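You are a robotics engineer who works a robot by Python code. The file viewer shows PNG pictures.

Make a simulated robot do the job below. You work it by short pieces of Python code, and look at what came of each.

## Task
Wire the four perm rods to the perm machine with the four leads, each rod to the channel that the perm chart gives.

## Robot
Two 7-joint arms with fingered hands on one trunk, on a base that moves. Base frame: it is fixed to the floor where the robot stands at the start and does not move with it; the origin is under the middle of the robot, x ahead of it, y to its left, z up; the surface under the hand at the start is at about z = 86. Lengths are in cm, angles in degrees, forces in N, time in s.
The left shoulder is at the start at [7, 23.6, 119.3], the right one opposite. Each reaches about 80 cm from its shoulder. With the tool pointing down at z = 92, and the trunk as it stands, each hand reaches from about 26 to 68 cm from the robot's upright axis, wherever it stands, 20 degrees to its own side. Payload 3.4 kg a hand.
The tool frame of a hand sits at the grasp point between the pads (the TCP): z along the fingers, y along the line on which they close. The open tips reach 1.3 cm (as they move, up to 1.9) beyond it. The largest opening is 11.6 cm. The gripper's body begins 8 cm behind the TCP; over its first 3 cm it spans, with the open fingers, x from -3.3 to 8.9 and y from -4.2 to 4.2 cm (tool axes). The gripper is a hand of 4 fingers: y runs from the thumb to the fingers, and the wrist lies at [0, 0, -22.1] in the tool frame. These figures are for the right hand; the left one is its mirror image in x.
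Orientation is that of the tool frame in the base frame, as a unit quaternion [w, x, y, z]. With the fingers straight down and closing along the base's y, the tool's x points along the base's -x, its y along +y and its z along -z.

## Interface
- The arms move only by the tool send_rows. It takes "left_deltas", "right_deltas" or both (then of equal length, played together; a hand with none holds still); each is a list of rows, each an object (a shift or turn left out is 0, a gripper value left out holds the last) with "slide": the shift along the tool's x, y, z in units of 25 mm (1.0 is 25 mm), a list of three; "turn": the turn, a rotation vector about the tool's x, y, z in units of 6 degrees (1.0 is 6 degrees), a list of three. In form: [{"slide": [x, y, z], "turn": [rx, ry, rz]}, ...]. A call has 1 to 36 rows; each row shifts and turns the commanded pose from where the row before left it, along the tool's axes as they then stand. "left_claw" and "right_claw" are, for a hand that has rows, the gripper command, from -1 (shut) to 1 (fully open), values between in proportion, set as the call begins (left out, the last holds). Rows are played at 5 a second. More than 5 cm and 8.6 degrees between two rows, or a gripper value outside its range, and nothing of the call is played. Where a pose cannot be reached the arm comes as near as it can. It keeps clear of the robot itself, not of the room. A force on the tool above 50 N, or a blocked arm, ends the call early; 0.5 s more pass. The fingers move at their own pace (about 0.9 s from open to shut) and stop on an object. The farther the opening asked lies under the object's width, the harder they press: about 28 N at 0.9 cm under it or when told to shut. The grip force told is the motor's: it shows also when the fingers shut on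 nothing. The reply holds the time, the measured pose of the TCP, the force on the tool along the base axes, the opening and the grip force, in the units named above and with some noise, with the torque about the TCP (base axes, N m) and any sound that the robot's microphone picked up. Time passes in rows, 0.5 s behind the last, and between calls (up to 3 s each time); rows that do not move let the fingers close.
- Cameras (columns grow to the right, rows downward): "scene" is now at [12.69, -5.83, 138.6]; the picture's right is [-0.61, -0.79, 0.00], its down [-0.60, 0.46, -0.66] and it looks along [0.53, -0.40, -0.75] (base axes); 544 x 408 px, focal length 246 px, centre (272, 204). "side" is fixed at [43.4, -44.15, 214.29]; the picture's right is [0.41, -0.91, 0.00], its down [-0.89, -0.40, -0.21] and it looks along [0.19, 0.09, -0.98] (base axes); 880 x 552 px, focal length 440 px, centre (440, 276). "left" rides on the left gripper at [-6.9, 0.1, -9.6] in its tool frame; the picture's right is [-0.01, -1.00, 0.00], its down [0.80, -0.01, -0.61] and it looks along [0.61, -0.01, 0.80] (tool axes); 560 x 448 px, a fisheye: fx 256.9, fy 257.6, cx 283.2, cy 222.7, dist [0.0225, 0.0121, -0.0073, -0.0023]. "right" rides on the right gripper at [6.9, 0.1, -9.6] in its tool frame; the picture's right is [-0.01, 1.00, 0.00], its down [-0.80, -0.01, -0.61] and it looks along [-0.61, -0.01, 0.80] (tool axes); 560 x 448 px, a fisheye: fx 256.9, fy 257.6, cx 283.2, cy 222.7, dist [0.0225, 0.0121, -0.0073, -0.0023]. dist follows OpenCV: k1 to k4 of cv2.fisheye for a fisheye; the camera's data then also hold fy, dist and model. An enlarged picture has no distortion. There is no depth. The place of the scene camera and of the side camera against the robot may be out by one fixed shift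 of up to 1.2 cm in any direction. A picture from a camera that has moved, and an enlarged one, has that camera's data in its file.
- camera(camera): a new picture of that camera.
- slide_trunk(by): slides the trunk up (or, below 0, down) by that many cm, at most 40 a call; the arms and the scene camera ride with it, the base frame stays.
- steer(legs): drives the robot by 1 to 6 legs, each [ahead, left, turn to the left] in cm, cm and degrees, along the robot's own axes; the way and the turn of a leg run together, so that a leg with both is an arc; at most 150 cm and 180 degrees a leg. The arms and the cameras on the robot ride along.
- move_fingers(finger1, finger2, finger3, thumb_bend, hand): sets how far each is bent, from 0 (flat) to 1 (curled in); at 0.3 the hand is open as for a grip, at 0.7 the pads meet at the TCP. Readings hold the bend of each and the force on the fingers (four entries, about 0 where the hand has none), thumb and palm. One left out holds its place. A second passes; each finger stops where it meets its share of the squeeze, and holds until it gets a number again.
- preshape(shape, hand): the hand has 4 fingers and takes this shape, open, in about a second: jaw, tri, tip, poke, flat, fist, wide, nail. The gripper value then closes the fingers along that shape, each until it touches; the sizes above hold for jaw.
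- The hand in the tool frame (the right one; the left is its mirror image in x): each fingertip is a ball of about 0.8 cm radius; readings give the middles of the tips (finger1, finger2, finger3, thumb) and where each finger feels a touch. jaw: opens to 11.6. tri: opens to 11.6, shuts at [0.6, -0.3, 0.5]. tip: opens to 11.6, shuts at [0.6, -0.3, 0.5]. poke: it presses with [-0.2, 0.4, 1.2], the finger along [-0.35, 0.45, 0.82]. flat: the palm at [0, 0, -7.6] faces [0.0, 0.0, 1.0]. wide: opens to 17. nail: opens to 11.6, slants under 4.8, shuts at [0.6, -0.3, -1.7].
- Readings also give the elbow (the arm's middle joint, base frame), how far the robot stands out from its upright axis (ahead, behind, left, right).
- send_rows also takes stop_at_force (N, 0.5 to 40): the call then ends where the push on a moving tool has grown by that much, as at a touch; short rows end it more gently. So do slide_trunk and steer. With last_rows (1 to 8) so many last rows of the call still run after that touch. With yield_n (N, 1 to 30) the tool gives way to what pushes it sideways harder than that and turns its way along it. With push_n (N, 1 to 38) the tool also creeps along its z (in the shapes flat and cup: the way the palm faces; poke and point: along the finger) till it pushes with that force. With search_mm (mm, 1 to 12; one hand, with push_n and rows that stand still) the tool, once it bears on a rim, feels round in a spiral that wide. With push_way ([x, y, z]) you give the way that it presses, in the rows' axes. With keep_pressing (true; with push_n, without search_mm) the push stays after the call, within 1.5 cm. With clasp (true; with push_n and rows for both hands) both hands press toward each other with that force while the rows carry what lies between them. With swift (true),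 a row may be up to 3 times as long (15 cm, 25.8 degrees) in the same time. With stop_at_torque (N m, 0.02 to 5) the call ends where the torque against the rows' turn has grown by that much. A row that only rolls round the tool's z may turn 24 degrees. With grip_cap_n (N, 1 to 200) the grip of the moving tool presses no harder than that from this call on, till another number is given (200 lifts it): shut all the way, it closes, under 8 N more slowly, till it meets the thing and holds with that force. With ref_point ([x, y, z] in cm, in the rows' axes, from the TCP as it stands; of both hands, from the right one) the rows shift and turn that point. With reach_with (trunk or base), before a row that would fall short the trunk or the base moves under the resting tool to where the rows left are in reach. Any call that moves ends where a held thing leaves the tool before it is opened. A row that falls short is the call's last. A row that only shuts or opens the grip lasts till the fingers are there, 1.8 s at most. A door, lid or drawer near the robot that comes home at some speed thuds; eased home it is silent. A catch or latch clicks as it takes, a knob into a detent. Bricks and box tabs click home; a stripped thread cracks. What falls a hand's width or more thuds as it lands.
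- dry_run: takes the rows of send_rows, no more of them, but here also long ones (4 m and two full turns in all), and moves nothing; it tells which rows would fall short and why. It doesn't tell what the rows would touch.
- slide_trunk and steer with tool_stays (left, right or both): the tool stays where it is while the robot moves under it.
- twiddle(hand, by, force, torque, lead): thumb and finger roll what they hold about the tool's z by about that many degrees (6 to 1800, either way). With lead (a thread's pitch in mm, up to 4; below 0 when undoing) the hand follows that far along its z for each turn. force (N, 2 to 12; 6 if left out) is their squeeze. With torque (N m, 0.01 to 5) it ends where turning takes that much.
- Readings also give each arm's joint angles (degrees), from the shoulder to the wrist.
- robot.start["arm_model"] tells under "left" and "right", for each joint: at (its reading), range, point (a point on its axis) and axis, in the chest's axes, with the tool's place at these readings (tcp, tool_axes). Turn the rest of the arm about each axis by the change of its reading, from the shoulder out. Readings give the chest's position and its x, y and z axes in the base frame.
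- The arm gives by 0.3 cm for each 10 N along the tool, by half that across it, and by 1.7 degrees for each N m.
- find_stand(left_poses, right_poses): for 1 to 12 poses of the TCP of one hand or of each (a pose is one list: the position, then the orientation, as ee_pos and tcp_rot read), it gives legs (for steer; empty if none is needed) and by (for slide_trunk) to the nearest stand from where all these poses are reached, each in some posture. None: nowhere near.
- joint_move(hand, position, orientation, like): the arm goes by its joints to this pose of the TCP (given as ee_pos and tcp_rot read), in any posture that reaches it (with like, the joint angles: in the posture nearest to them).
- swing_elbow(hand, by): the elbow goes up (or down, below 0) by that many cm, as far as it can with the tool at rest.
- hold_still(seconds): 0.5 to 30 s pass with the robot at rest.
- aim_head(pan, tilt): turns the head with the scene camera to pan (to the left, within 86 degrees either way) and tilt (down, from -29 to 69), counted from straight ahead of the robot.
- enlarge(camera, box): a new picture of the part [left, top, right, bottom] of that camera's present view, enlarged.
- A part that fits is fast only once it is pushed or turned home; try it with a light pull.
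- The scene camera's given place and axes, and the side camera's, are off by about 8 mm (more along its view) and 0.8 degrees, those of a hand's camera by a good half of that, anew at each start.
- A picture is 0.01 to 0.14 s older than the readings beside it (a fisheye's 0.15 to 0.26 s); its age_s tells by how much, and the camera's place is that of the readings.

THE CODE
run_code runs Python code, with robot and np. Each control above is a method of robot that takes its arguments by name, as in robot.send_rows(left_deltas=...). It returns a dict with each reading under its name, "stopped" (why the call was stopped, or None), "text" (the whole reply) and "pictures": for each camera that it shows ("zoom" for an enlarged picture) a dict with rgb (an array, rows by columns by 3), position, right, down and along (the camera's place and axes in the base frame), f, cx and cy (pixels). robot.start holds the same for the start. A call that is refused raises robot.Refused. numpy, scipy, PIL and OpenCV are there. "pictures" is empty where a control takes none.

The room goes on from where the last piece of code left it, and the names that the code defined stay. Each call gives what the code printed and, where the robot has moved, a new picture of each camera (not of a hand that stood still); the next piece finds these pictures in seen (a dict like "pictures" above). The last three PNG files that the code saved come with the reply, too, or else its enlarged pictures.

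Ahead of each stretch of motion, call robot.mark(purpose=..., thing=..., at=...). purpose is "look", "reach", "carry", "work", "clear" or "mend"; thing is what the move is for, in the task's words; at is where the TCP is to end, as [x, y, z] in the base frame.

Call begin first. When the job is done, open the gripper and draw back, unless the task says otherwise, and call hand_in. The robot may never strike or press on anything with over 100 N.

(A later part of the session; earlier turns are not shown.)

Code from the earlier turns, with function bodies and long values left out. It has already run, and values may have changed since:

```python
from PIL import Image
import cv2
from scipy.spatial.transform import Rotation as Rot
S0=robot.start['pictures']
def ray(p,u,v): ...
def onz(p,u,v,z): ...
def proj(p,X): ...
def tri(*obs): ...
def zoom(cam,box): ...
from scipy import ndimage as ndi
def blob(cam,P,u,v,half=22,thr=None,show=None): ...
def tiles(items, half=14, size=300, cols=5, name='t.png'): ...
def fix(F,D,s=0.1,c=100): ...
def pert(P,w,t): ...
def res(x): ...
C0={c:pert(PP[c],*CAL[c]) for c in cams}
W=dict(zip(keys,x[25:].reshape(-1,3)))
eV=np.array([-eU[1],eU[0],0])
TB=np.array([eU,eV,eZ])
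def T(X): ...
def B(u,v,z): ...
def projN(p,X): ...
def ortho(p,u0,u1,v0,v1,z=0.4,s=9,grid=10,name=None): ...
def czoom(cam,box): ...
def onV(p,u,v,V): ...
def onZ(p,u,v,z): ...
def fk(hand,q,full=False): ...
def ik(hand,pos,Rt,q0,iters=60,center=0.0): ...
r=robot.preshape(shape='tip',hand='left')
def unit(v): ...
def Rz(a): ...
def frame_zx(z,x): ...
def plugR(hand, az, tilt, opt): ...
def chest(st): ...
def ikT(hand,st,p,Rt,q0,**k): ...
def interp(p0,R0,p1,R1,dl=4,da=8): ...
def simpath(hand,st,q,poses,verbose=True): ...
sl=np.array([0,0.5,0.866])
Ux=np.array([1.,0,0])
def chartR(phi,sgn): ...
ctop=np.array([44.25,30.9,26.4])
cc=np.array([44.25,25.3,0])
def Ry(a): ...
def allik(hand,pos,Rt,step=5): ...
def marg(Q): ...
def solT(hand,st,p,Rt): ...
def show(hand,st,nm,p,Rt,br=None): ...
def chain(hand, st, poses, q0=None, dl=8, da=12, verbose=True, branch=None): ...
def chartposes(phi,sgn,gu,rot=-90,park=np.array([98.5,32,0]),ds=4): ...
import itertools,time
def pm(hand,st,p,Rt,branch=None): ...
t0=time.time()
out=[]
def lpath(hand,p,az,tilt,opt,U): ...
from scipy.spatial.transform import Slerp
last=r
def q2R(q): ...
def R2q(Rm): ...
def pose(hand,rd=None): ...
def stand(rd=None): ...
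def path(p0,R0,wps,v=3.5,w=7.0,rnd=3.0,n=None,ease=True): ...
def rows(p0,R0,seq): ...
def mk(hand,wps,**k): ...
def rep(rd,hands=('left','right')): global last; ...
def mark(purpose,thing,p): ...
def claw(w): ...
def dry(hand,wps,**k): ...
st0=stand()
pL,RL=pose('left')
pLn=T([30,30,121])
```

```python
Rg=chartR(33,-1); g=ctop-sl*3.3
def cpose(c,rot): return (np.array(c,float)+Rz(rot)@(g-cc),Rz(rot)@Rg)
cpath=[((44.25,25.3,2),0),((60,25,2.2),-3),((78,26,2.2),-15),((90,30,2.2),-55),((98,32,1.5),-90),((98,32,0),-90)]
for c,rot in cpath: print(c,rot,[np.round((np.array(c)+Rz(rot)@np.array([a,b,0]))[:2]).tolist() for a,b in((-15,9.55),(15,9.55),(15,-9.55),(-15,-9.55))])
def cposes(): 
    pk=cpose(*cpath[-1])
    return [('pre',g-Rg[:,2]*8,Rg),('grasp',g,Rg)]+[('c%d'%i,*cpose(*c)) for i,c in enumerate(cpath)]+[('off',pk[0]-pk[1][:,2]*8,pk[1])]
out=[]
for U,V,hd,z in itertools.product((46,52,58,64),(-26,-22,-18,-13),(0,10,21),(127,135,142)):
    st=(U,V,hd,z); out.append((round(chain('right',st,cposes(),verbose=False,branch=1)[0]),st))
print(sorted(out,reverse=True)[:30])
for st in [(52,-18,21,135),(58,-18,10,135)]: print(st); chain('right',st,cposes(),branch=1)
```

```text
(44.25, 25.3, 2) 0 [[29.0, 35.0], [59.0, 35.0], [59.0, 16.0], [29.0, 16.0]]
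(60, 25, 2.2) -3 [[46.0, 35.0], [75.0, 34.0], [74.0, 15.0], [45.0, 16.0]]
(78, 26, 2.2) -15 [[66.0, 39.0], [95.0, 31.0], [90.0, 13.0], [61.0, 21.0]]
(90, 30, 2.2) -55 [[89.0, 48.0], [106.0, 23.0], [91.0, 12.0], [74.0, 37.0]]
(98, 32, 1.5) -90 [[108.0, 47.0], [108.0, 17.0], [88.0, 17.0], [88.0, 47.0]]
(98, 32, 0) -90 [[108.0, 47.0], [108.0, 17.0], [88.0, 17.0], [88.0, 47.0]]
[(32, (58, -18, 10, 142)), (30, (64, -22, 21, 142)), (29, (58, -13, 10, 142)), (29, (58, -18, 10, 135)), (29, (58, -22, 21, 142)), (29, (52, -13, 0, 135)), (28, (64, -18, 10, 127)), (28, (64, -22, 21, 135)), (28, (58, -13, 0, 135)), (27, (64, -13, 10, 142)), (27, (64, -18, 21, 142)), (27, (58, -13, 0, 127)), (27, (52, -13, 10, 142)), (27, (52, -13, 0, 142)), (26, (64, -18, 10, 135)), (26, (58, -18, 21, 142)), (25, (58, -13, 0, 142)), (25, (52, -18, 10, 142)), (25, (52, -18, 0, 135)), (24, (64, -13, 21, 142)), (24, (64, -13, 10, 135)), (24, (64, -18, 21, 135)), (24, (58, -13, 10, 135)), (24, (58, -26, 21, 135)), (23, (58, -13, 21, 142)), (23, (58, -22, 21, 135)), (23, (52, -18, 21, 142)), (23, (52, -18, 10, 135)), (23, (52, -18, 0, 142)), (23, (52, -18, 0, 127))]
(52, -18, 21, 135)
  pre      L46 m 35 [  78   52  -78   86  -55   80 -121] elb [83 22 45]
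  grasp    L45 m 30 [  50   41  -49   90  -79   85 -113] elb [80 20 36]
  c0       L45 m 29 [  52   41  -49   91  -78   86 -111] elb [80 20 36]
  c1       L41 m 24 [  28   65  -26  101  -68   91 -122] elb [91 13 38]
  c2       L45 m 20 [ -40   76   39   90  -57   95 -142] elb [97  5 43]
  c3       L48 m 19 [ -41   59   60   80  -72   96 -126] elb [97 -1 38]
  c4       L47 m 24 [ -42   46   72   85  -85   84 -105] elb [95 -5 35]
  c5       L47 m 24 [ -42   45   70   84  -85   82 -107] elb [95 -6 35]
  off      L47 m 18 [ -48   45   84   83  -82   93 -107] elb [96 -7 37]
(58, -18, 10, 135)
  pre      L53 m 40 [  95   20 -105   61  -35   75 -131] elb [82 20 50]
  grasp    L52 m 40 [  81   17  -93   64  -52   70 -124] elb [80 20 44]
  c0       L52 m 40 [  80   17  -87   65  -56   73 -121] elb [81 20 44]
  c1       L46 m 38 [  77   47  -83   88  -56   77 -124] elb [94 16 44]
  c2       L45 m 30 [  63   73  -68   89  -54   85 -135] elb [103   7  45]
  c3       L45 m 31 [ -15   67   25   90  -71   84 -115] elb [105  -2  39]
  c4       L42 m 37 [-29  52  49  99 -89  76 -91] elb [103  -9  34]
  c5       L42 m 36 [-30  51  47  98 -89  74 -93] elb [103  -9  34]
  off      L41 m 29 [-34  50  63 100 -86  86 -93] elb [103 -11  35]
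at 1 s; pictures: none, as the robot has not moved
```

```python
pLn=T([32,27,118])
mark('clear','left hand, out of the way of the perm chart',pLn)
r=rep(robot.send_rows(left_deltas=mk('left',[(pLn,RL)]),left_claw=claw(3.2)))
print(r['left_fingertips'],r['left_bend'])
u,v=proj(C0['side'],B(*pLn)+[0,0,6])
z=zoom('side',[u-70,v-50,u+60,v+50])
z=zoom('left',[130,100,430,400])
```

```text
t 4.4 stopped: None
  left p [  8.61 -14.94  31.28] z [-0. -0. -1.] x [ 0.36 -0.93  0.  ] F [0.02 0.22 0.  ] w 3.38 g 0.1 
     q [124  73 -84 124 -58 115 -31] elb [ -6. -38.  39.] ff [0.1, 0.0, 0.0, 0.0, 0.1, 0.1]
  right p [60.48  6.28 41.78] z [-0. -0. -1.] x [ 0.36 -0.93  0.  ] F [-0.38 -0.68 -0.2 ] w 11.59 g 0.1 
     q [ 12 145  18 102 -28 101 112] elb [ 80. -16.  56.] ff [0.0, 0.0, 0.1, 0.1, 0.0, 0.0]
  > left joints allow a turn about the tool's z of: [140.0, -210.0]
[[-1.93, 2.4, 0.37], [1.94, 2.4, 0.35], [1.85, -2.41, 0.52], [-1.96, -2.37, 0.41]] [0.59, 0.59, 0.59, 0.58]
at 4 s; pictures: scene, left, side, 108_zoom.png, 109_zoom.png
```

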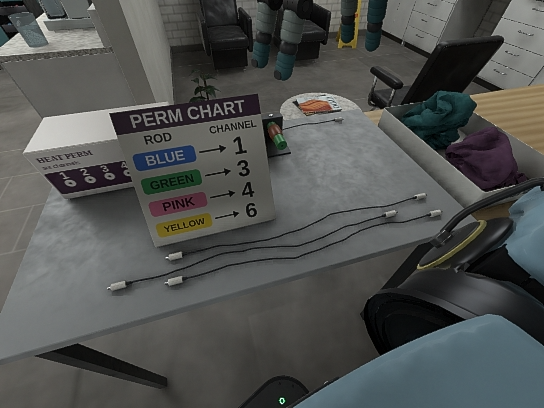

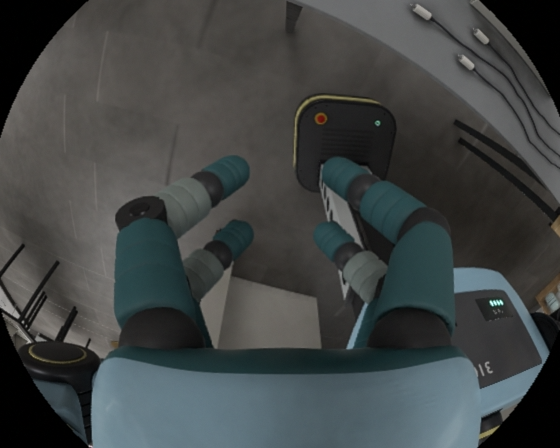

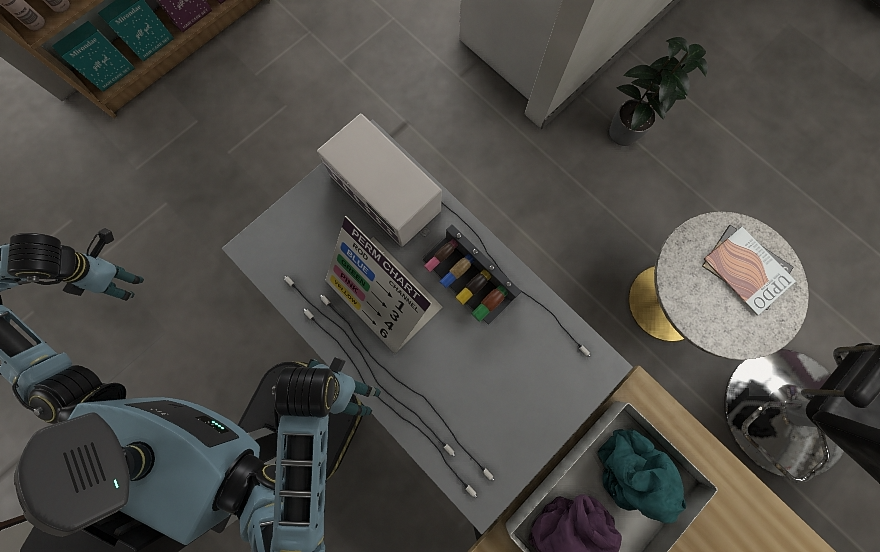

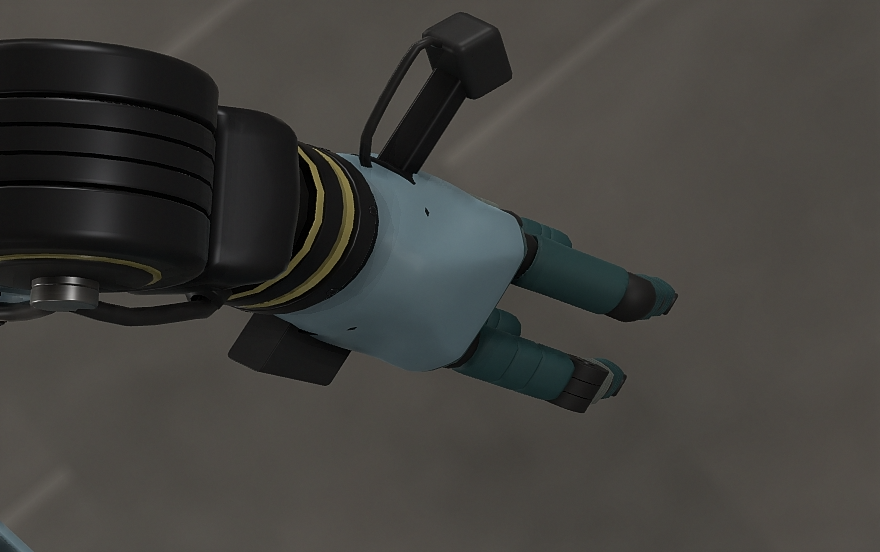

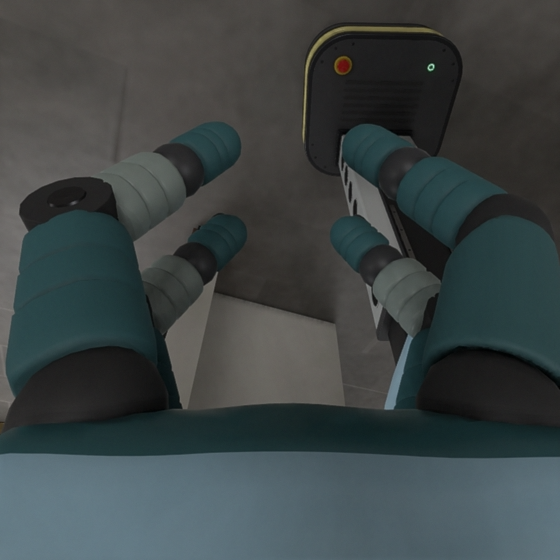

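```python
cpath=[((44.25,25.3,2),0),((62,24.5,2.2),-2),((80,25,2.2),-14),((91,29,2.2),-55),((98,31.3,1.8),-90),((98,31.3,0),-90)]
def lpath(hand,p,az,tilt,opt,U):
    R0=plugR(hand,az,tilt,opt);R1=plugR(hand,90,tilt,opt)
    return [('above',(p[0],p[1],9),R0),('pick',(p[0],p[1],1.3),R0),('up',(p[0],p[1]+2,7),R0),('pre',(U,29,6),R1),('in',(U,35,6),R1)]
out=[];t0=time.time()
for U,V,hd,z in itertools.product((48,52,56),(-19,-16,-13),(-5,3,11),(127,133,139)):
    st=(U,V,hd,z)
    c=chain('right',st,cposes(),verbose=False,branch=1)[0]
    if c<12: continue
    l=[chain('left',st,lpath('left',p,180,15,1,Us),verbose=False,branch=1)[0] for p,Us in [((36,12),9.2),((24,8),23.6),((36,6),33.2)]]
    rr=[chain('right',st,lpath('right',p,0,0,1,Us),verbose=False,branch=1)[0] for p,Us in [((98,6),61.6),((86,9),48.6),((70,14),55)]]
    out.append((round(min([c]+l+rr)),st,round(c),np.round(l),np.round(rr)))
for o in sorted(out,key=lambda o:-o[0])[:16]: print(o)
print(time.time()-t0)
```

```text
(-1, (48, -19, 3, 127), 16, array([-1., -1., -1.]), array([ 5., -1., -1.]))
(-1, (48, -19, 3, 133), 17, array([-1.,  2., -1.]), array([11.,  2., -1.]))
(-1, (48, -19, 3, 139), 16, array([-1.,  0., -1.]), array([16.,  3., -1.]))
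(-1, (48, -19, 11, 133), 14, array([-1.,  0., -1.]), array([14.,  4., -1.]))
(-1, (48, -19, 11, 139), 17, array([-1.,  0., -1.]), array([18.,  5., -1.]))
(-1, (48, -16, -5, 127), 17, array([-1., -1., -1.]), array([ 3., -1., -1.]))
(-1, (48, -16, -5, 133), 18, array([-1., -1., -1.]), array([ 9.,  0., -1.]))
(-1, (48, -16, -5, 139), 17, array([-1., -1., -1.]), array([15.,  2., -1.]))
(-1, (48, -16, 3, 127), 14, array([-1., -1., -1.]), array([ 7., -1., -1.]))
(-1, (48, -16, 3, 133), 19, array([-1.,  1., -1.]), array([13.,  3., -1.]))
(-1, (48, -16, 3, 139), 19, array([-1., -1., -1.]), array([17.,  3., -1.]))
(-1, (48, -16, 11, 133), 14, array([-1.,  0., -1.]), array([16.,  6., -1.]))
(-1, (48, -16, 11, 139), 19, array([-1.,  1., -1.]), array([18.,  4., -1.]))
(-1, (48, -13, -5, 127), 19, array([-1., -1., -1.]), array([ 6., -1., -1.]))
(-1, (48, -13, -5, 133), 20, array([-1., -1., -1.]), array([12.,  3., -1.]))
(-1, (48, -13, -5, 139), 20, array([-1., -1., -1.]), array([16.,  2., -1.]))
16.861732244491577
at 4 s; pictures: none, as the robot has not moved
```

```python
st=(50,-19,3,133)
for nm,p,Rt in lpath('left',(36,6),180,15,1,33.2): show('left',st,nm,p,Rt)
for nm,p,Rt in lpath('right',(86,9),0,0,1,48.6): show('right',st,nm,p,Rt)
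```

```text
above    L=30
      N+ m=14 n=20 [  63   35 -102  130 -123  100  -83] elb [12  7 35]
      N- m=14 n=23 [  63   35 -102  130   57 -100   97] elb [12  7 35]
pick     L=34
      N+ m=25 n=27 [  61   31 -112  119 -130   88  -83] elb [13  7 33]
      N- m=25 n=36 [  61   31 -112  119   50  -88   97] elb [13  7 33]
up       L=32
      N+ m=19 n=21 [  66   33 -106  125 -123   94  -86] elb [12  8 36]
      N- m=19 n=23 [  66   33 -106  125   57  -94   94] elb [12  8 36]
pre      L=42
      N+ m=27 n=22 [  46   38  -70   99 -137   78  145] elb [10  3 31]
      N- m=45 n=33 [ 61  40 -89  99  51 -70 -27] elb [ 9  6 35]
in       L=47
      N+ m=32 n=25 [  56   31  -76   83 -130   72  140] elb [13  7 33]
      N- m=51 n=33 [ 68  32 -93  83  60 -64 -35] elb [13  9 37]
above    L=28
      N+ m=10 n=15 [ -55   59   29  134 -123   82 -152] elb [ 98 -18  37]
      N- m=10 n=19 [-55  59  29 134  57 -82  28] elb [ 98 -18  37]
pick     L=33
      N+ m=20 n=17 [ -46   62    8  122 -130   70 -151] elb [ 98 -16  36]
      N- m=22 n=30 [-44  57   9 122  48 -73  26] elb [ 97 -17  34]
up       L=31
      N+ m=16 n=18 [ -46   62   19  128 -124   79 -151] elb [ 98 -16  36]
      N- m=16 n=29 [-46  62  19 128  56 -79  29] elb [ 98 -16  36]
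pre      L=50
      N+ m=24 n=26 [  50    8  -66   72 -133   91  148] elb [73 11 30]
      N- m=35 n=32 [ 65  12 -88  72  67 -79 -25] elb [74 14 35]
in       L=55
      N+ m=25 n=25 [  69    2  -91   48 -105   75  142] elb [70 15 37]
      N- m=25 n=31 [ 69   2 -91  48  75 -75 -38] elb [70 15 37]
at 4 s; pictures: none, as the robot has not moved
```

```python
out=[];t0=time.time()
for U,V,hd,z in itertools.product((48,52,56),(-22,-19,-16),(-5,3,11),(127,133,139)):
    st=(U,V,hd,z)
    c=chain('right',st,cposes(),verbose=False,branch=-1)[0]
    if c<10: continue
    l=[chain('left',st,lpath('left',p,180,15,1,Us),verbose=False,branch=-1)[0] for p,Us in [((36,12),9.2),((24,8),23.6),((36,6),33.2)]]
    rr=[chain('right',st,lpath('right',p,0,0,1,Us),verbose=False,branch=-1)[0] for p,Us in [((98,6),61.6),((86,9),48.6),((70,14),55)]]
    out.append((round(min([c]+l+rr)),st,round(c),np.round(l),np.round(rr)))
for o in sorted(out,key=lambda o:-o[0])[:16]: print(o)
st=(52,-19,3,135); chain('right',st,cposes(),branch=-1)
for st in [(62,-11,21,121),(64,-12,21,119),(60,-12,30,121),(62,-9,10,121)]:
    print(st);show('right',st,'D',(94.5,54.9,1.3),plugR('right',0,0,1))
```

```text
(16, (48, -19, 3, 139), 23, array([31., 17., 25.]), array([25., 16., 21.]))
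(15, (48, -19, 11, 139), 23, array([31., 23., 29.]), array([23., 18., 15.]))
(14, (48, -22, 11, 139), 22, array([14., 29., 25.]), array([25., 22., 21.]))
(14, (52, -19, 11, 139), 26, array([30., 22., 26.]), array([23., 14., 16.]))
(13, (48, -22, 3, 133), 15, array([31., 14., 21.]), array([21., 13., 19.]))
(13, (48, -16, 3, 139), 26, array([29., 13., 21.]), array([23., 17., 16.]))
(12, (48, -22, 11, 133), 18, array([32., 21., 27.]), array([19., 14., 12.]))
(11, (48, -16, 11, 139), 20, array([30., 18., 26.]), array([22., 15., 11.]))
(11, (52, -16, 3, 139), 30, array([25., 11., 16.]), array([22., 13., 17.]))
(10, (52, -16, 11, 139), 25, array([30., 17., 21.]), array([22., 10., 11.]))
(10, (56, -19, 11, 139), 29, array([13., 22., 22.]), array([20., 10., 18.]))
(9, (52, -22, 11, 133), 20, array([28., 19., 23.]), array([17.,  9., 13.]))
(8, (48, -19, 3, 133), 21, array([26.,  8., 16.]), array([19., 13., 13.]))
(8, (48, -16, -5, 139), 24, array([23.,  8., 16.]), array([27.,  9., 22.]))
(7, (48, -22, 3, 127), 12, array([26.,  7., 15.]), array([16., 12., 13.]))
(7, (48, -19, 11, 133), 14, array([32., 15., 22.]), array([17., 10.,  7.]))
  pre      L55 m 29 [ 88  14 -93  51 134 -86  45] elb [78 17 47]
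  grasp    L53 m 31 [ 84  12 -97  57 133 -75  47] elb [77 17 45]
  c0       L53 m 30 [ 86  13 -96  59 134 -76  49] elb [77 17 46]
  c1       L48 m 30 [ 87  43 -98  78 134 -81  41] elb [91 12 47]
  c2       L50 m 24 [  89   64 -102   72  136  -91   29] elb [98  5 48]
  c3       L51 m 26 [ 26  70 -16  69 113 -89  54] elb [100  -3  41]
  c4       L47 m 38 [ -8  62  28  82  94 -77  81] elb [100  -9  36]
  c5       L48 m 37 [ -6  58  27  81  91 -78  79] elb [99 -8 35]
  off      L47 m 26 [-12  59  44  83  92 -89  80] elb [100 -10  36]
(62, -11, 21, 121)
D        L=54
      N+ m=31 n=42 [ 90   8 114  56  76  70 140] elb [78 31 33]
      N- m=41 n=57 [  81   64 -100   56   97  -74   12] elb [98 26 32]
(64, -12, 21, 119)
D        L=54
      N+ m=29 n=45 [ 93   7 115  55  73  71 143] elb [79 30 32]
      N- m=39 n=58 [  89   61 -108   55  101  -74   14] elb [99 26 31]
(60, -12, 30, 121)
D        L=53
      N+ m=39 n=33 [ 86  20 108  58  85  74 132] elb [75 33 32]
      N- m=43 n=57 [  83   79 -104   58  101  -71    8] elb [96 26 33]
(62, -9, 10, 121)
D        L=55
      N+ m=23 n=40 [ 92   0 122  48  66  68 148] elb [81 29 34]
      N- m=41 n=58 [  84   46 -104   48   99  -74   11] elb [98 26 32]
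at 4 s; pictures: none, as the robot has not moved
```

```python
def leg(target):
    s=stand(); d=np.array([target[0]-s[0],target[1]-s[1],0]); th=target[2]-s[2]
    v=Rz(90+s[2]+th/2).T@d
    if abs(th)>1e-3: v/=np.sin(np.radians(th/2))/np.radians(th/2)
    return [float(v[0]),float(v[1]),float(th)]
ST2=(50,-19,8,140)
mark('reach','perm chart',g)
r=rep(robot.slide_trunk(by=20.5))
print(leg(ST2))
r=rep(robot.steer(legs=[leg(ST2)])); print(stand())
r=rep(robot.aim_head(pan=-8,tilt=60),hands=())
```

```text
t 7.3 stopped: None
  left p [  8.65 -14.93  51.67] z [-0. -0. -1.] x [ 0.36 -0.93  0.  ] F [-0.09  0.5  -0.2 ] w 3.38 g 0.0 
     q [127  73 -87 123 -58 115 -32] elb [ -5. -38.  60.] ff [0.0, 0.0, 0.0, 0.0, 0.0, 0.0]
  right p [60.38  6.26 62.22] z [-0. -0. -1.] x [ 0.36 -0.93  0.  ] F [-0.41 -0.05 -0.3 ] w 11.59 g 0.0 
     q [ 12 145  18 102 -28 101 112] elb [ 80. -17.  76.] ff [0.0, 0.0, 0.1, 0.0, 0.0, 0.0]
[14.33688399859548, -8.027504228054472, -13.176474131113459]
t 9.7 stopped: None
  left p [18.17  8.77 51.84] z [ 0.  0. -1.] x [ 0.14 -0.99 -0.  ] F [-0.17 -0.39 -0.4 ] w 3.35 g 0.1 
     q [127  73 -87 123 -57 115 -32] elb [ -1. -10.  60.] ff [0.0, 0.1, 0.1, 0.1, 0.0, 0.0]
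  right p [73.31 17.55 62.39] z [ 0.  0. -1.] x [ 0.14 -0.99  0.  ] F [ 0.62  0.35 -0.3 ] w 11.59 g 0.1 
     q [ 11 145  18 102 -28 101 112] elb [87. -9. 76.] ff [0.1, 0.0, 0.2, 0.1, 0.1, 0.0]
(np.float64(49.74543020887207), np.float64(-19.057709231917976), np.float64(8.376474131113458), 139.78)
t 11.0 stopped: None
at 11 s; pictures: scene, right, left, side
```

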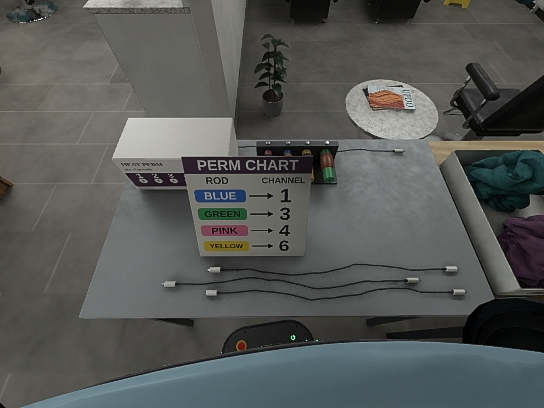

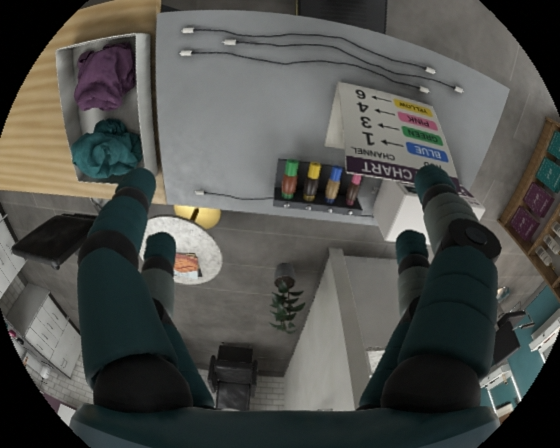

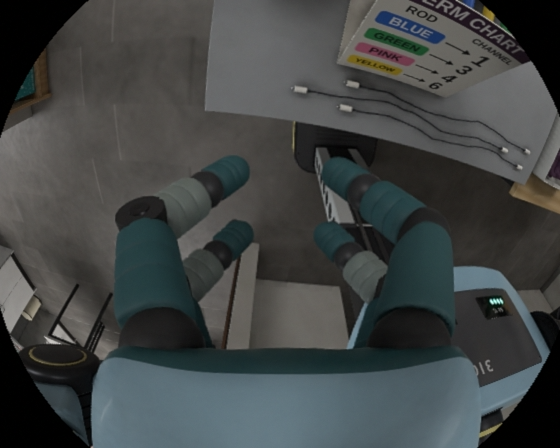

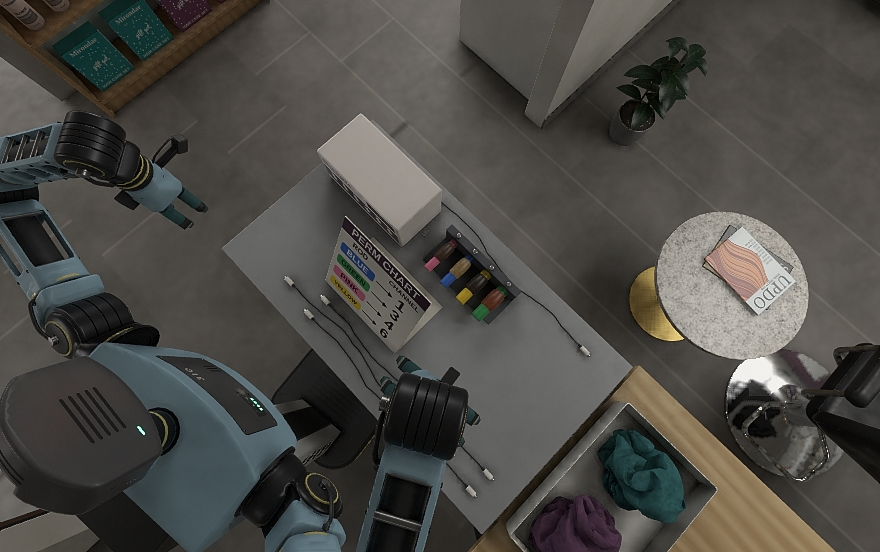

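```python
HIST=[('start',S0,robot.start),('st2',dict(seen),r)]
def jsim(hand,q1,n=10,q0=None):
    st=stand(); c,Rc=chest(st); q0=np.array(last[hand+'_joint angles']) if q0 is None else q0
    a=Rc@fk(hand,q0)[0]+c; b=Rc@fk(hand,q1)[0]+c; dev=0
    for s in np.linspace(0,1,n+1):
        p,Rm,P,A=fk(hand,q0+(np.array(q1)-q0)*s,True); p=Rc@p+c
        t=np.clip((p-a)@(b-a)/((b-a)@(b-a)),0,1); d=np.linalg.norm(p-a-t*(b-a)); dev=max(dev,d)
        print('  %.1f'%s,'tcp',np.round(p),'z',Rc@Rm[:,2],'wr',np.round(Rc@P[5]+c),'elb',np.round(Rc@P[3]+c),'dev %.0f'%d)
st=stand()
pre=g-Rg[:,2]*13
print(pre); show('right',st,'pre',pre,Rg)
Q,E,L=solT('right',st,pre,Rg)
for br in (1,-1):
    m=(Q[:,5]*br>0)&(Q[:,1]<90); i=np.argmax(np.where(m,marg(Q),-99)); print(Q[i]); jsim('right',Q[i])
dry('right',[(pre,Rg)]);
```

```text
[51.33 34.7  32.98]
pre      L=53
      N+ m=30 n=23 [  94   28 -107   57  -35   84 -142] elb [79 18 54]
      N- m=28 n=22 [ 88  29 -95  57 136 -87  41] elb [79 18 52]
[  93.63   28.14 -106.59   56.8   -35.2    83.77 -142.13]
  0.0 tcp [73. 18. 63.] z [-0. -0. -1.] wr [73. 18. 85.] elb [87. -8. 76.] dev 0
  0.1 tcp [79. 19. 63.] z [-0.27  0.07 -0.96] wr [85. 18. 84.] elb [ 92. -10.  72.] dev 6
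  0.2 tcp [84. 21. 60.] z [-0.5   0.12 -0.86] wr [95. 19. 79.] elb [96. -9. 67.] dev 11
  0.3 tcp [86. 24. 56.] z [-0.68  0.14 -0.72] wr [101.  21.  72.] elb [98. -8. 62.] dev 16
  0.4 tcp [85. 27. 51.] z [-0.8   0.1  -0.58] wr [103.  25.  64.] elb [99. -5. 57.] dev 18
  0.5 tcp [82. 30. 46.] z [-0.88  0.03 -0.47] wr [101.  29.  57.] elb [98. -1. 53.] dev 18
  0.6 tcp [76. 33. 42.] z [-0.91 -0.08 -0.41] wr [96. 34. 51.] elb [96.  4. 50.] dev 16
  0.7 tcp [69. 34. 39.] z [-0.89 -0.21 -0.4 ] wr [88. 39. 48.] elb [93.  9. 49.] dev 12
  0.8 tcp [62. 35. 36.] z [-0.83 -0.33 -0.46] wr [80. 42. 47.] elb [89. 13. 49.] dev 7
  0.9 tcp [56. 35. 34.] z [-0.71 -0.41 -0.58] wr [71. 44. 47.] elb [84. 16. 51.] dev 3
  1.0 tcp [51. 35. 33.] z [-0.54 -0.42 -0.73] wr [63. 44. 49.] elb [79. 18. 54.] dev 0
[ 88.03  29.08 -95.24  56.8  135.57 -86.64  41.34]
  0.0 tcp [73. 18. 63.] z [-0. -0. -1.] wr [73. 18. 85.] elb [87. -8. 76.] dev 0
  0.1 tcp [71. 23. 67.] z [-0.61  0.22 -0.77] wr [84. 18. 84.] elb [92. -9. 72.] dev 7
  0.2 tcp [75. 28. 75.] z [-0.87  0.45 -0.22] wr [94. 19. 80.] elb [96. -9. 67.] dev 17
  0.3 tcp [84. 35. 80.] z [-0.71  0.64  0.29] wr [100.  21.  73.] elb [98. -8. 62.] dev 27
  0.4 tcp [95. 42. 76.] z [-0.34  0.81  0.47] wr [103.  24.  66.] elb [99. -5. 57.] dev 36
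  0.5 tcp [100.  50.  65.] z [-0.05  0.96  0.29] wr [102.  29.  59.] elb [98. -1. 53.] dev 43
  0.6 tcp [96. 56. 51.] z [-0.04  0.99 -0.09] wr [97. 34. 53.] elb [96.  4. 50.] dev 45
  0.7 tcp [84. 57. 39.] z [-0.25  0.85 -0.47] wr [90. 38. 49.] elb [93.  8. 49.] dev 38
  0.8 tcp [70. 53. 32.] z [-0.51  0.5  -0.7 ] wr [81. 42. 48.] elb [89. 12. 49.] dev 26
  0.9 tcp [58. 44. 30.] z [-0.63  0.03 -0.78] wr [72. 44. 48.] elb [84. 16. 50.] dev 12
  1.0 tcp [51. 35. 33.] z [-0.54 -0.42 -0.73] wr [63. 44. 49.] elb [79. 18. 52.] dev 0
right hand would fall short: row 10, 11, 12, 13, 14, 15, 16, 17, 18 (row 10: joint 2, 7 at its end (1 is at the shoulder); short by 1.3 cm and 4.0 degrees; another posture of the arm reaches the last pose; with reach_with the robot looks for a place from which the rows are in reach)
right fingertips at the last pose, as now bent (base frame): [[69.0, -30.9, 117.0], [66.9, -33.5, 115.2], [56.2, -29.4, 121.8], [58.3, -26.8, 123.6]]
at 11 s; pictures: scene, side
```

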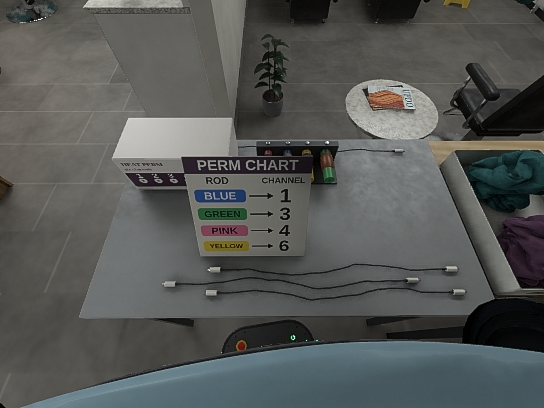

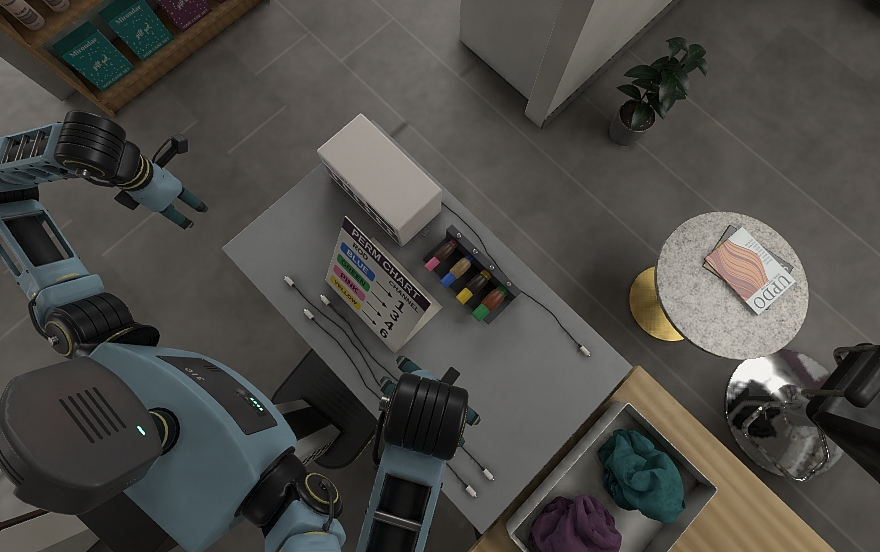

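```python
def jmove(hand,p,Rt,like):
    return robot.joint_move(hand=hand,position=[float(v) for v in B(*p)],orientation=R2q(TB.T@Rt),like=[float(v) for v in like])
pre2=np.array([58,30,43.])
Q,E,L=solT('right',st,pre2,Rg); m=(Q[:,5]<0)&(Q[:,1]<90); i=np.argmax(np.where(m,marg(Q),-99)); print(Q[i],L)
mark('reach','perm chart',g)
try:
    r=rep(jmove('right',pre2,Rg,Q[i]),hands=('right',))
except robot.Refused as e: print('refused',e)
```

```text
[100.02  47.64 -94.74  78.58 139.62 -91.77  50.59] 48.321125492308816
t 15.8 stopped: None
  right p [57.93 29.99 42.92] z [-0.54 -0.42 -0.73] x [-0.84  0.27  0.47] F [-0.11  0.28 -0.2 ] w 11.6 g 0.1 
     q [ 96  48 -88  80 136 -93  53] elb [87. 14. 55.] ff [0.0, 0.0, 0.0, 0.0, 0.0, 0.0]
at 16 s; pictures: scene, right, side
```

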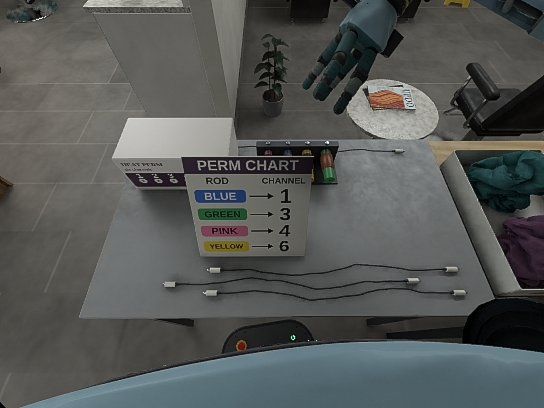

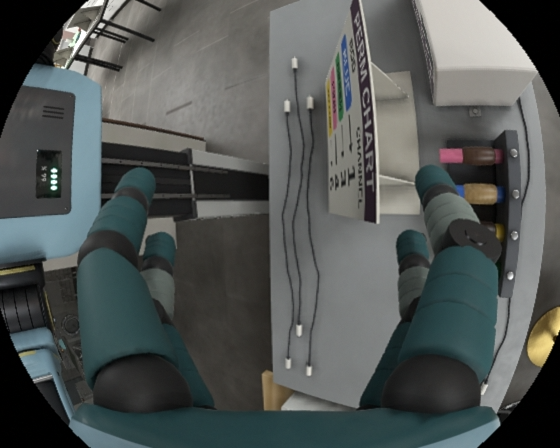

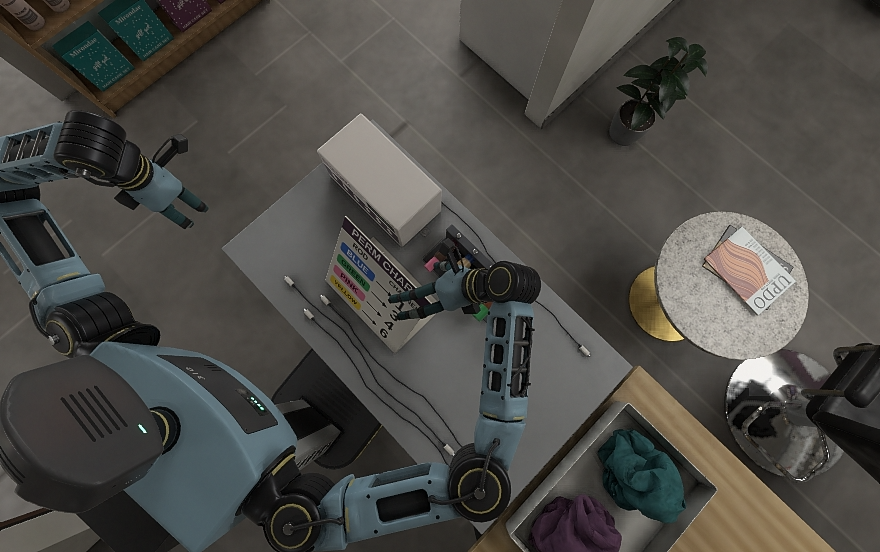

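```python
HIST.append(('preChart',dict(seen),r))
z=zoom('right',[310,20,540,250])
def overlay(P,ptsT,name=None,col=(255,0,0),sc_=1):
    im=np.clip(255*(P['rgb']/255.)**0.8,0,255).astype(np.uint8).copy()
    if sc_!=1: im=cv2.resize(im,None,fx=sc_,fy=sc_,interpolation=cv2.INTER_CUBIC)
    for p in ptsT:
        u,v=(proj(P,B(*p))+0.5)*sc_-0.5; cv2.drawMarker(im,(int(round(u)),int(round(v))),col,cv2.MARKER_CROSS,9,1)
    if name: Image.fromarray(im).save(name)
    return im
KP={k:T(W[k]) for k in W}
overlay(z,list(KP.values()),'o1.png',sc_=1.6)
overlay(seen['right'],list(KP.values()),'o2.png',sc_=1.8);
```

```text
at 16 s; pictures: o1.png, o2.png
```

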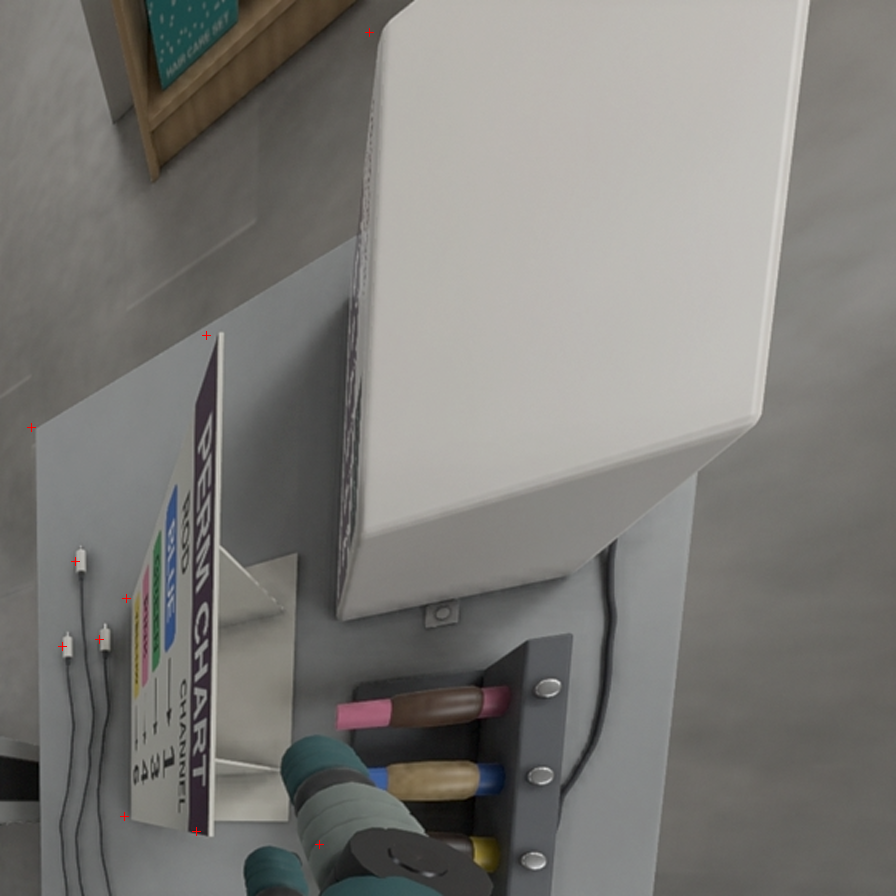

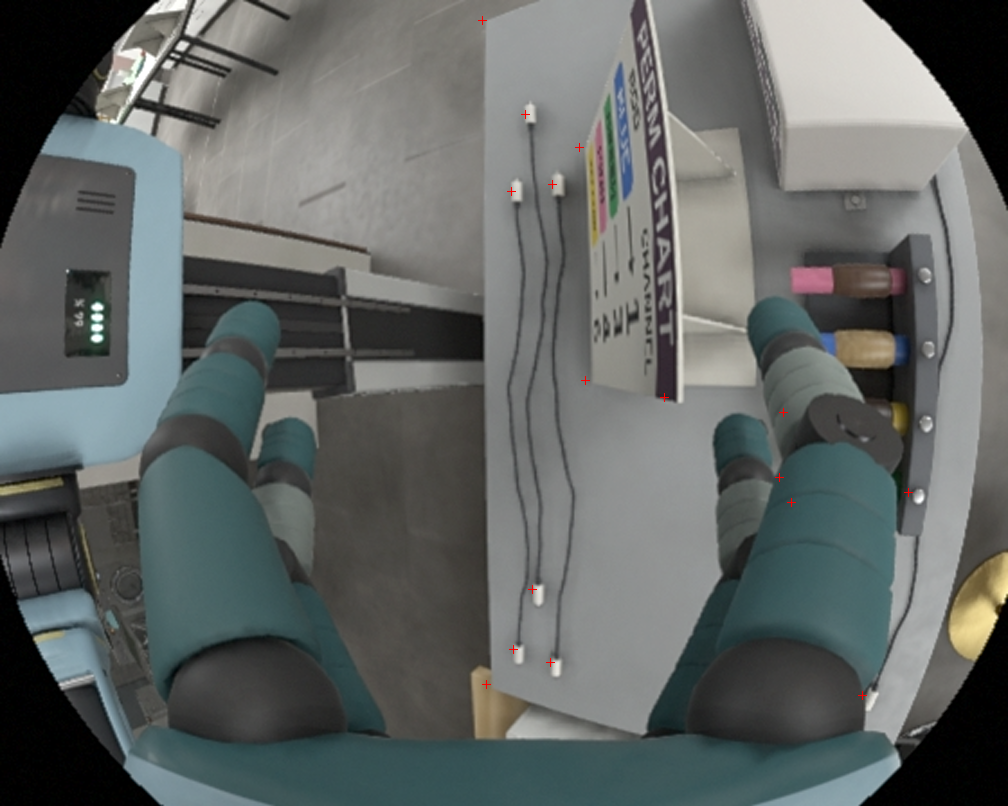

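```python
g=ctop-sl*3.3+np.array([0,0.4,0])
pre=g-Rg[:,2]*7.5
wp=[(g-Rg[:,2]*12+np.array([1,-0.5,1]),Rg),(pre,Rg)]
r=rep(robot.send_rows(right_deltas=mk('right',wp),right_claw=claw(5.0)),hands=('right',))
print(r['right_fingertips'])
```

```text
t 18.1 stopped: None
  right p [48.27 32.89 29.12] z [-0.54 -0.42 -0.73] x [-0.84  0.27  0.47] F [-0.26  0.11 -0.4 ] w 4.98 g 0.0 
     q [ 84  28 -94  62 132 -80  45] elb [78. 18. 50.] ff [0.1, 0.0, 0.0, 0.0, 0.0, 0.0]
  > right joints allow a turn about the tool's z of: [140.0, -220.0]
[[1.86, 3.32, 0.43], [-1.88, 3.26, 0.55], [-1.9, -3.31, 0.42], [1.85, -3.24, 0.48]]
at 18 s; pictures: scene, right, side
```

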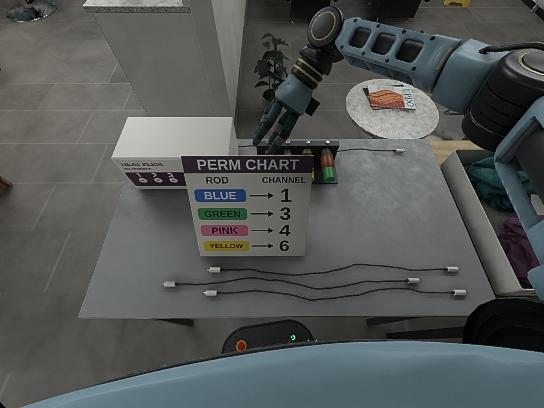

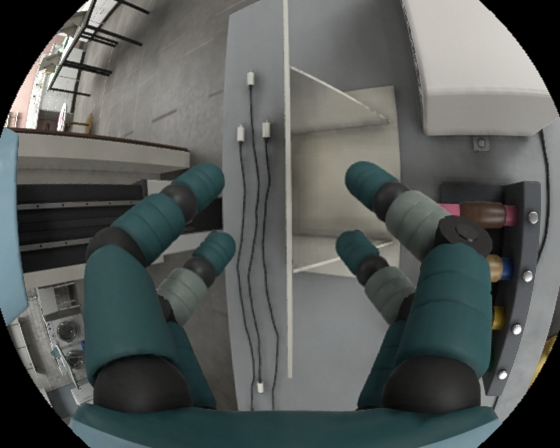

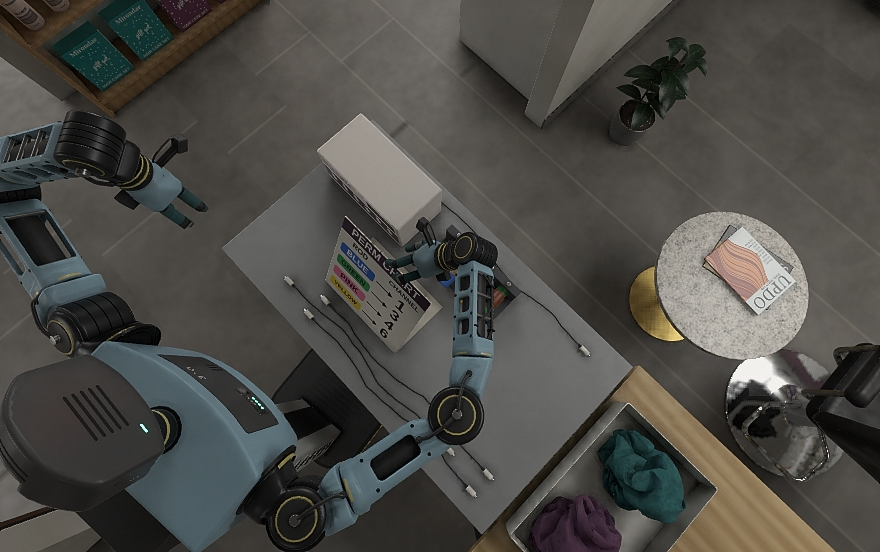

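```python
HIST.append(('preChart2',dict(seen),r))
X,e=tri((HIST[-2][1]['right'],378.3,222.8),(seen['right'],290.5,378)); print('top right corner',T(X),e)
p,Rm=pose('right')
g=g+Rg[:,1]*0.12
r=rep(robot.send_rows(right_deltas=mk('right',[(g,Rg)],v=2.5)),hands=('right',))
r=rep(robot.send_rows(right_deltas=[{}],right_claw=-1),hands=('right',))
print(r['right_fingertips'],r['right_wrist_torque'])
```

```text
top right corner [59.45 31.72 26.33] [0.01, 0.01]
t 19.6 stopped: None
  right p [44.36 29.47 23.35] z [-0.54 -0.42 -0.73] x [-0.84  0.27  0.47] F [ 0.44  0.81 -0.1 ] w 4.98 g 0.0 
     q [ 78  25 -96  66 130 -71  46] elb [78. 18. 47.] ff [0.0, 0.0, 0.1, 0.1, 0.1, 0.0]
  > right joints allow a turn about the tool's z of: [140.0, -220.0]
t 22.3 stopped: None
  right p [44.35 29.51 23.3 ] z [-0.54 -0.42 -0.73] x [-0.84  0.27  0.47] F [0.58 0.44 0.2 ] w 0.01 g 28.4 
     q [ 78  25 -96  66 130 -70  46] elb [78. 18. 47.] ff [26.1, 25.9, 24.5, 0.0, 26.5, 0.0]
  > left_mean force: [-0.24, 0.05, -0.08]
  > right_mean force: [0.21, -0.08, -0.09]
  > right_touch: [[1.88, 0.26, 0.4], [-1.92, 0.41, 0.42], [-1.9, -0.02, 0.44], [1.91, 0.06, 0.26]]
  > right joints allow a turn about the tool's z of: [140.0, -220.0]
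[[1.89, 0.7, 0.46], [-1.79, 0.73, 0.43], [-1.95, -0.52, 0.39], [1.92, -0.55, 0.3]] [-0.02, -0.02, 0.03]
at 22 s; pictures: scene, right, side
```

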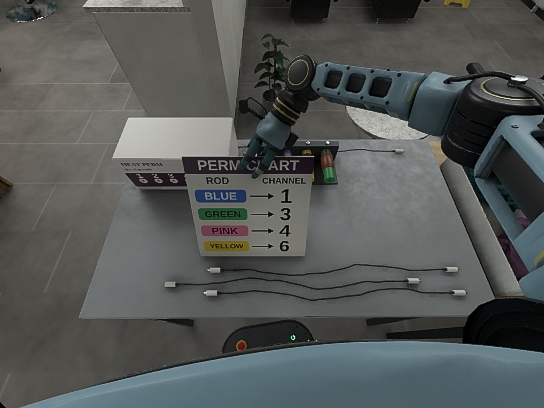

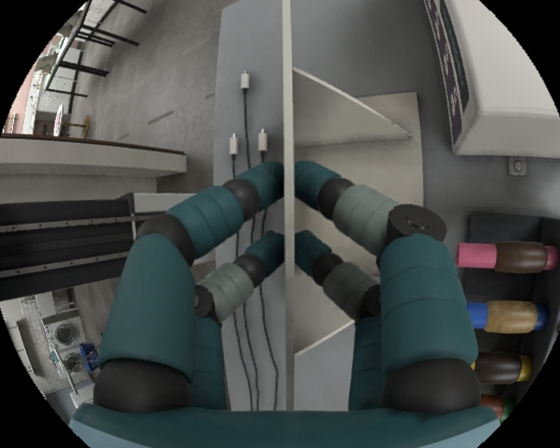

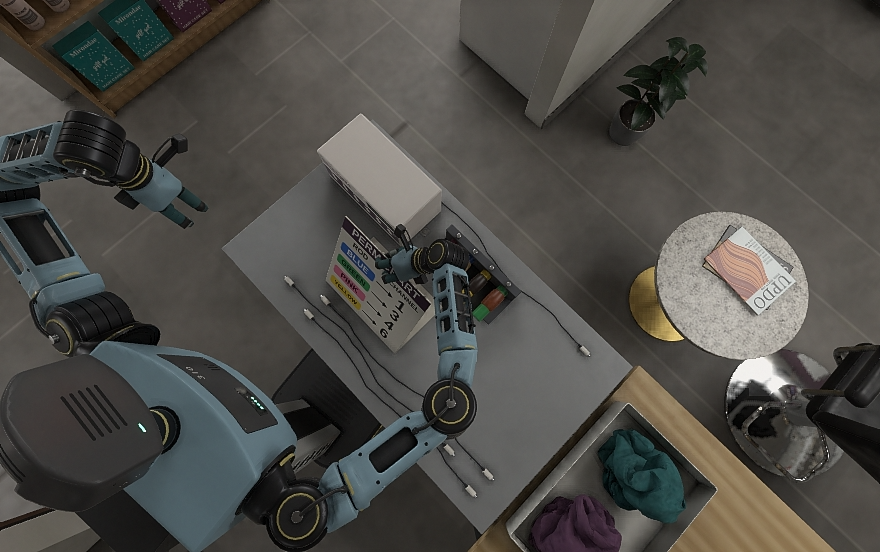

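```python
HIST.append(('chartGrip',dict(seen),r))
GRIP0=pose('right'); g=GRIP0[0].copy()
mark('carry','perm chart',cpose(*cpath[-1])[0])
r=rep(robot.send_rows(right_deltas=mk('right',[(g+[0,0,2.2],Rg)],v=0.8,ease=False)+[{},{}],stop_at_force=15),hands=('right',))
print(r['right_fingertips'],TB@r['right_wrist_torque'])
```

```text
t 23.7 stopped: None
  right p [44.28 29.56 25.62] z [-0.54 -0.42 -0.73] x [-0.84  0.27  0.47] F [ 0.4  -0.49 -2.8 ] w 0.01 g 28.2 
     q [ 80  26 -95  68 130 -72  48] elb [78. 18. 48.] ff [26.1, 26.2, 24.2, 0.0, 26.8, 0.1]
  > left_mean force: [0.01, -0.28, -0.23]
  > right_mean force: [0.15, 0.07, -1.87]
  > right_touch: [[1.9, 0.31, 0.42], [-1.89, 0.29, 0.33], [-1.9, -0.01, 0.28], [1.85, 0.05, 0.32]]
  > right joints allow a turn about the tool's z of: [140.0, -220.0]
[[1.89, 0.7, 0.46], [-1.79, 0.73, 0.43], [-1.95, -0.52, 0.39], [1.92, -0.55, 0.3]] [0.11 0.05 0.04]
at 24 s; pictures: scene, right, side
```

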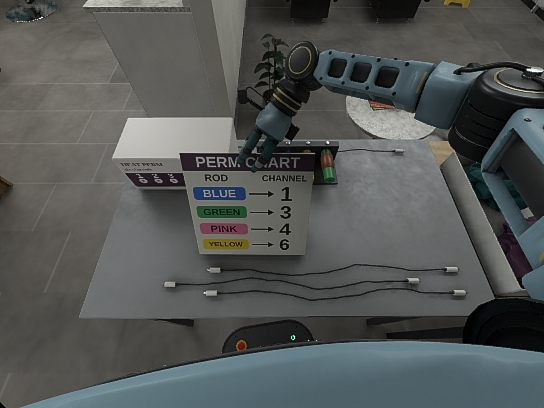

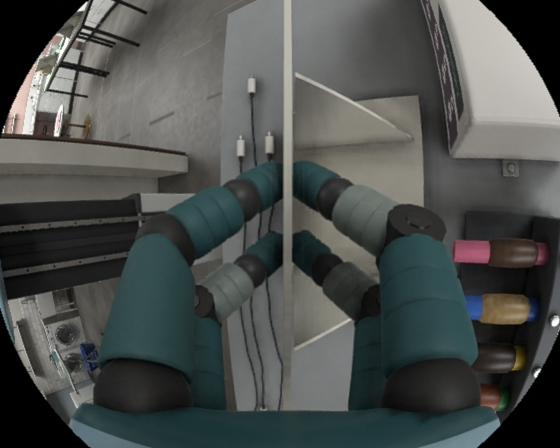

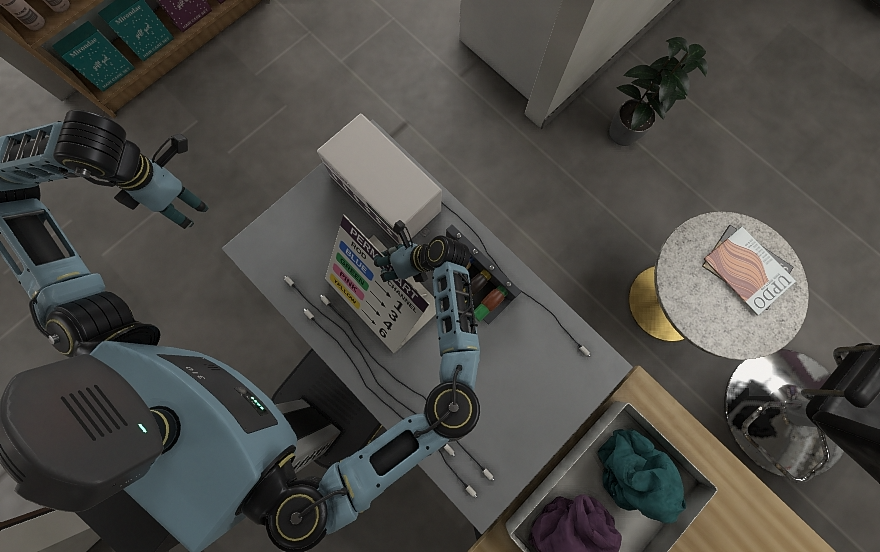

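```python
cc=np.array([44.25,25.8,0])
cpath=[((62,24.8,3.0),-2),((80,25.3,3.0),-14),((91,29.5,3.0),-55),((98,31.6,2.6),-90),((98,31.6,1.0),-90)]
wp=[cpose(*c) for c in cpath]
rw=mk('right',wp,v=3.2,w=6); print(len(rw))
d=robot.dry_run(right_deltas=rw); print(d['text'])
if 'every row is in reach' in d['text']:
    r=rep(robot.send_rows(right_deltas=rw),hands=('right',))
```

```text
27
every row is in reach
right fingertips at the last pose, as now bent (base frame): [[42.9, -77.8, 111.0], [40.3, -75.7, 109.2], [40.7, -74.7, 109.8], [43.2, -76.9, 111.7]]
t 29.6 stopped: None
  right p [101.89  31.36  24.1 ] z [-0.43  0.54 -0.72] x [0.27 0.84 0.47] F [-0.45  0.9   0.4 ] w 0.01 g 27.8 
     q [ 66  98 -94  74 152 -49  50] elb [99. -5. 53.] ff [25.9, 25.7, 25.7, 0.1, 26.4, 0.1]
  > right_touch: [[1.85, 0.31, 0.48], [-1.82, 0.33, 0.42], [-1.94, -0.03, 0.33], [1.88, -0.01, 0.27]]
  > right joints allow a turn about the tool's z of: [120.0, -230.0]
at 30 s; pictures: scene, right, side
```

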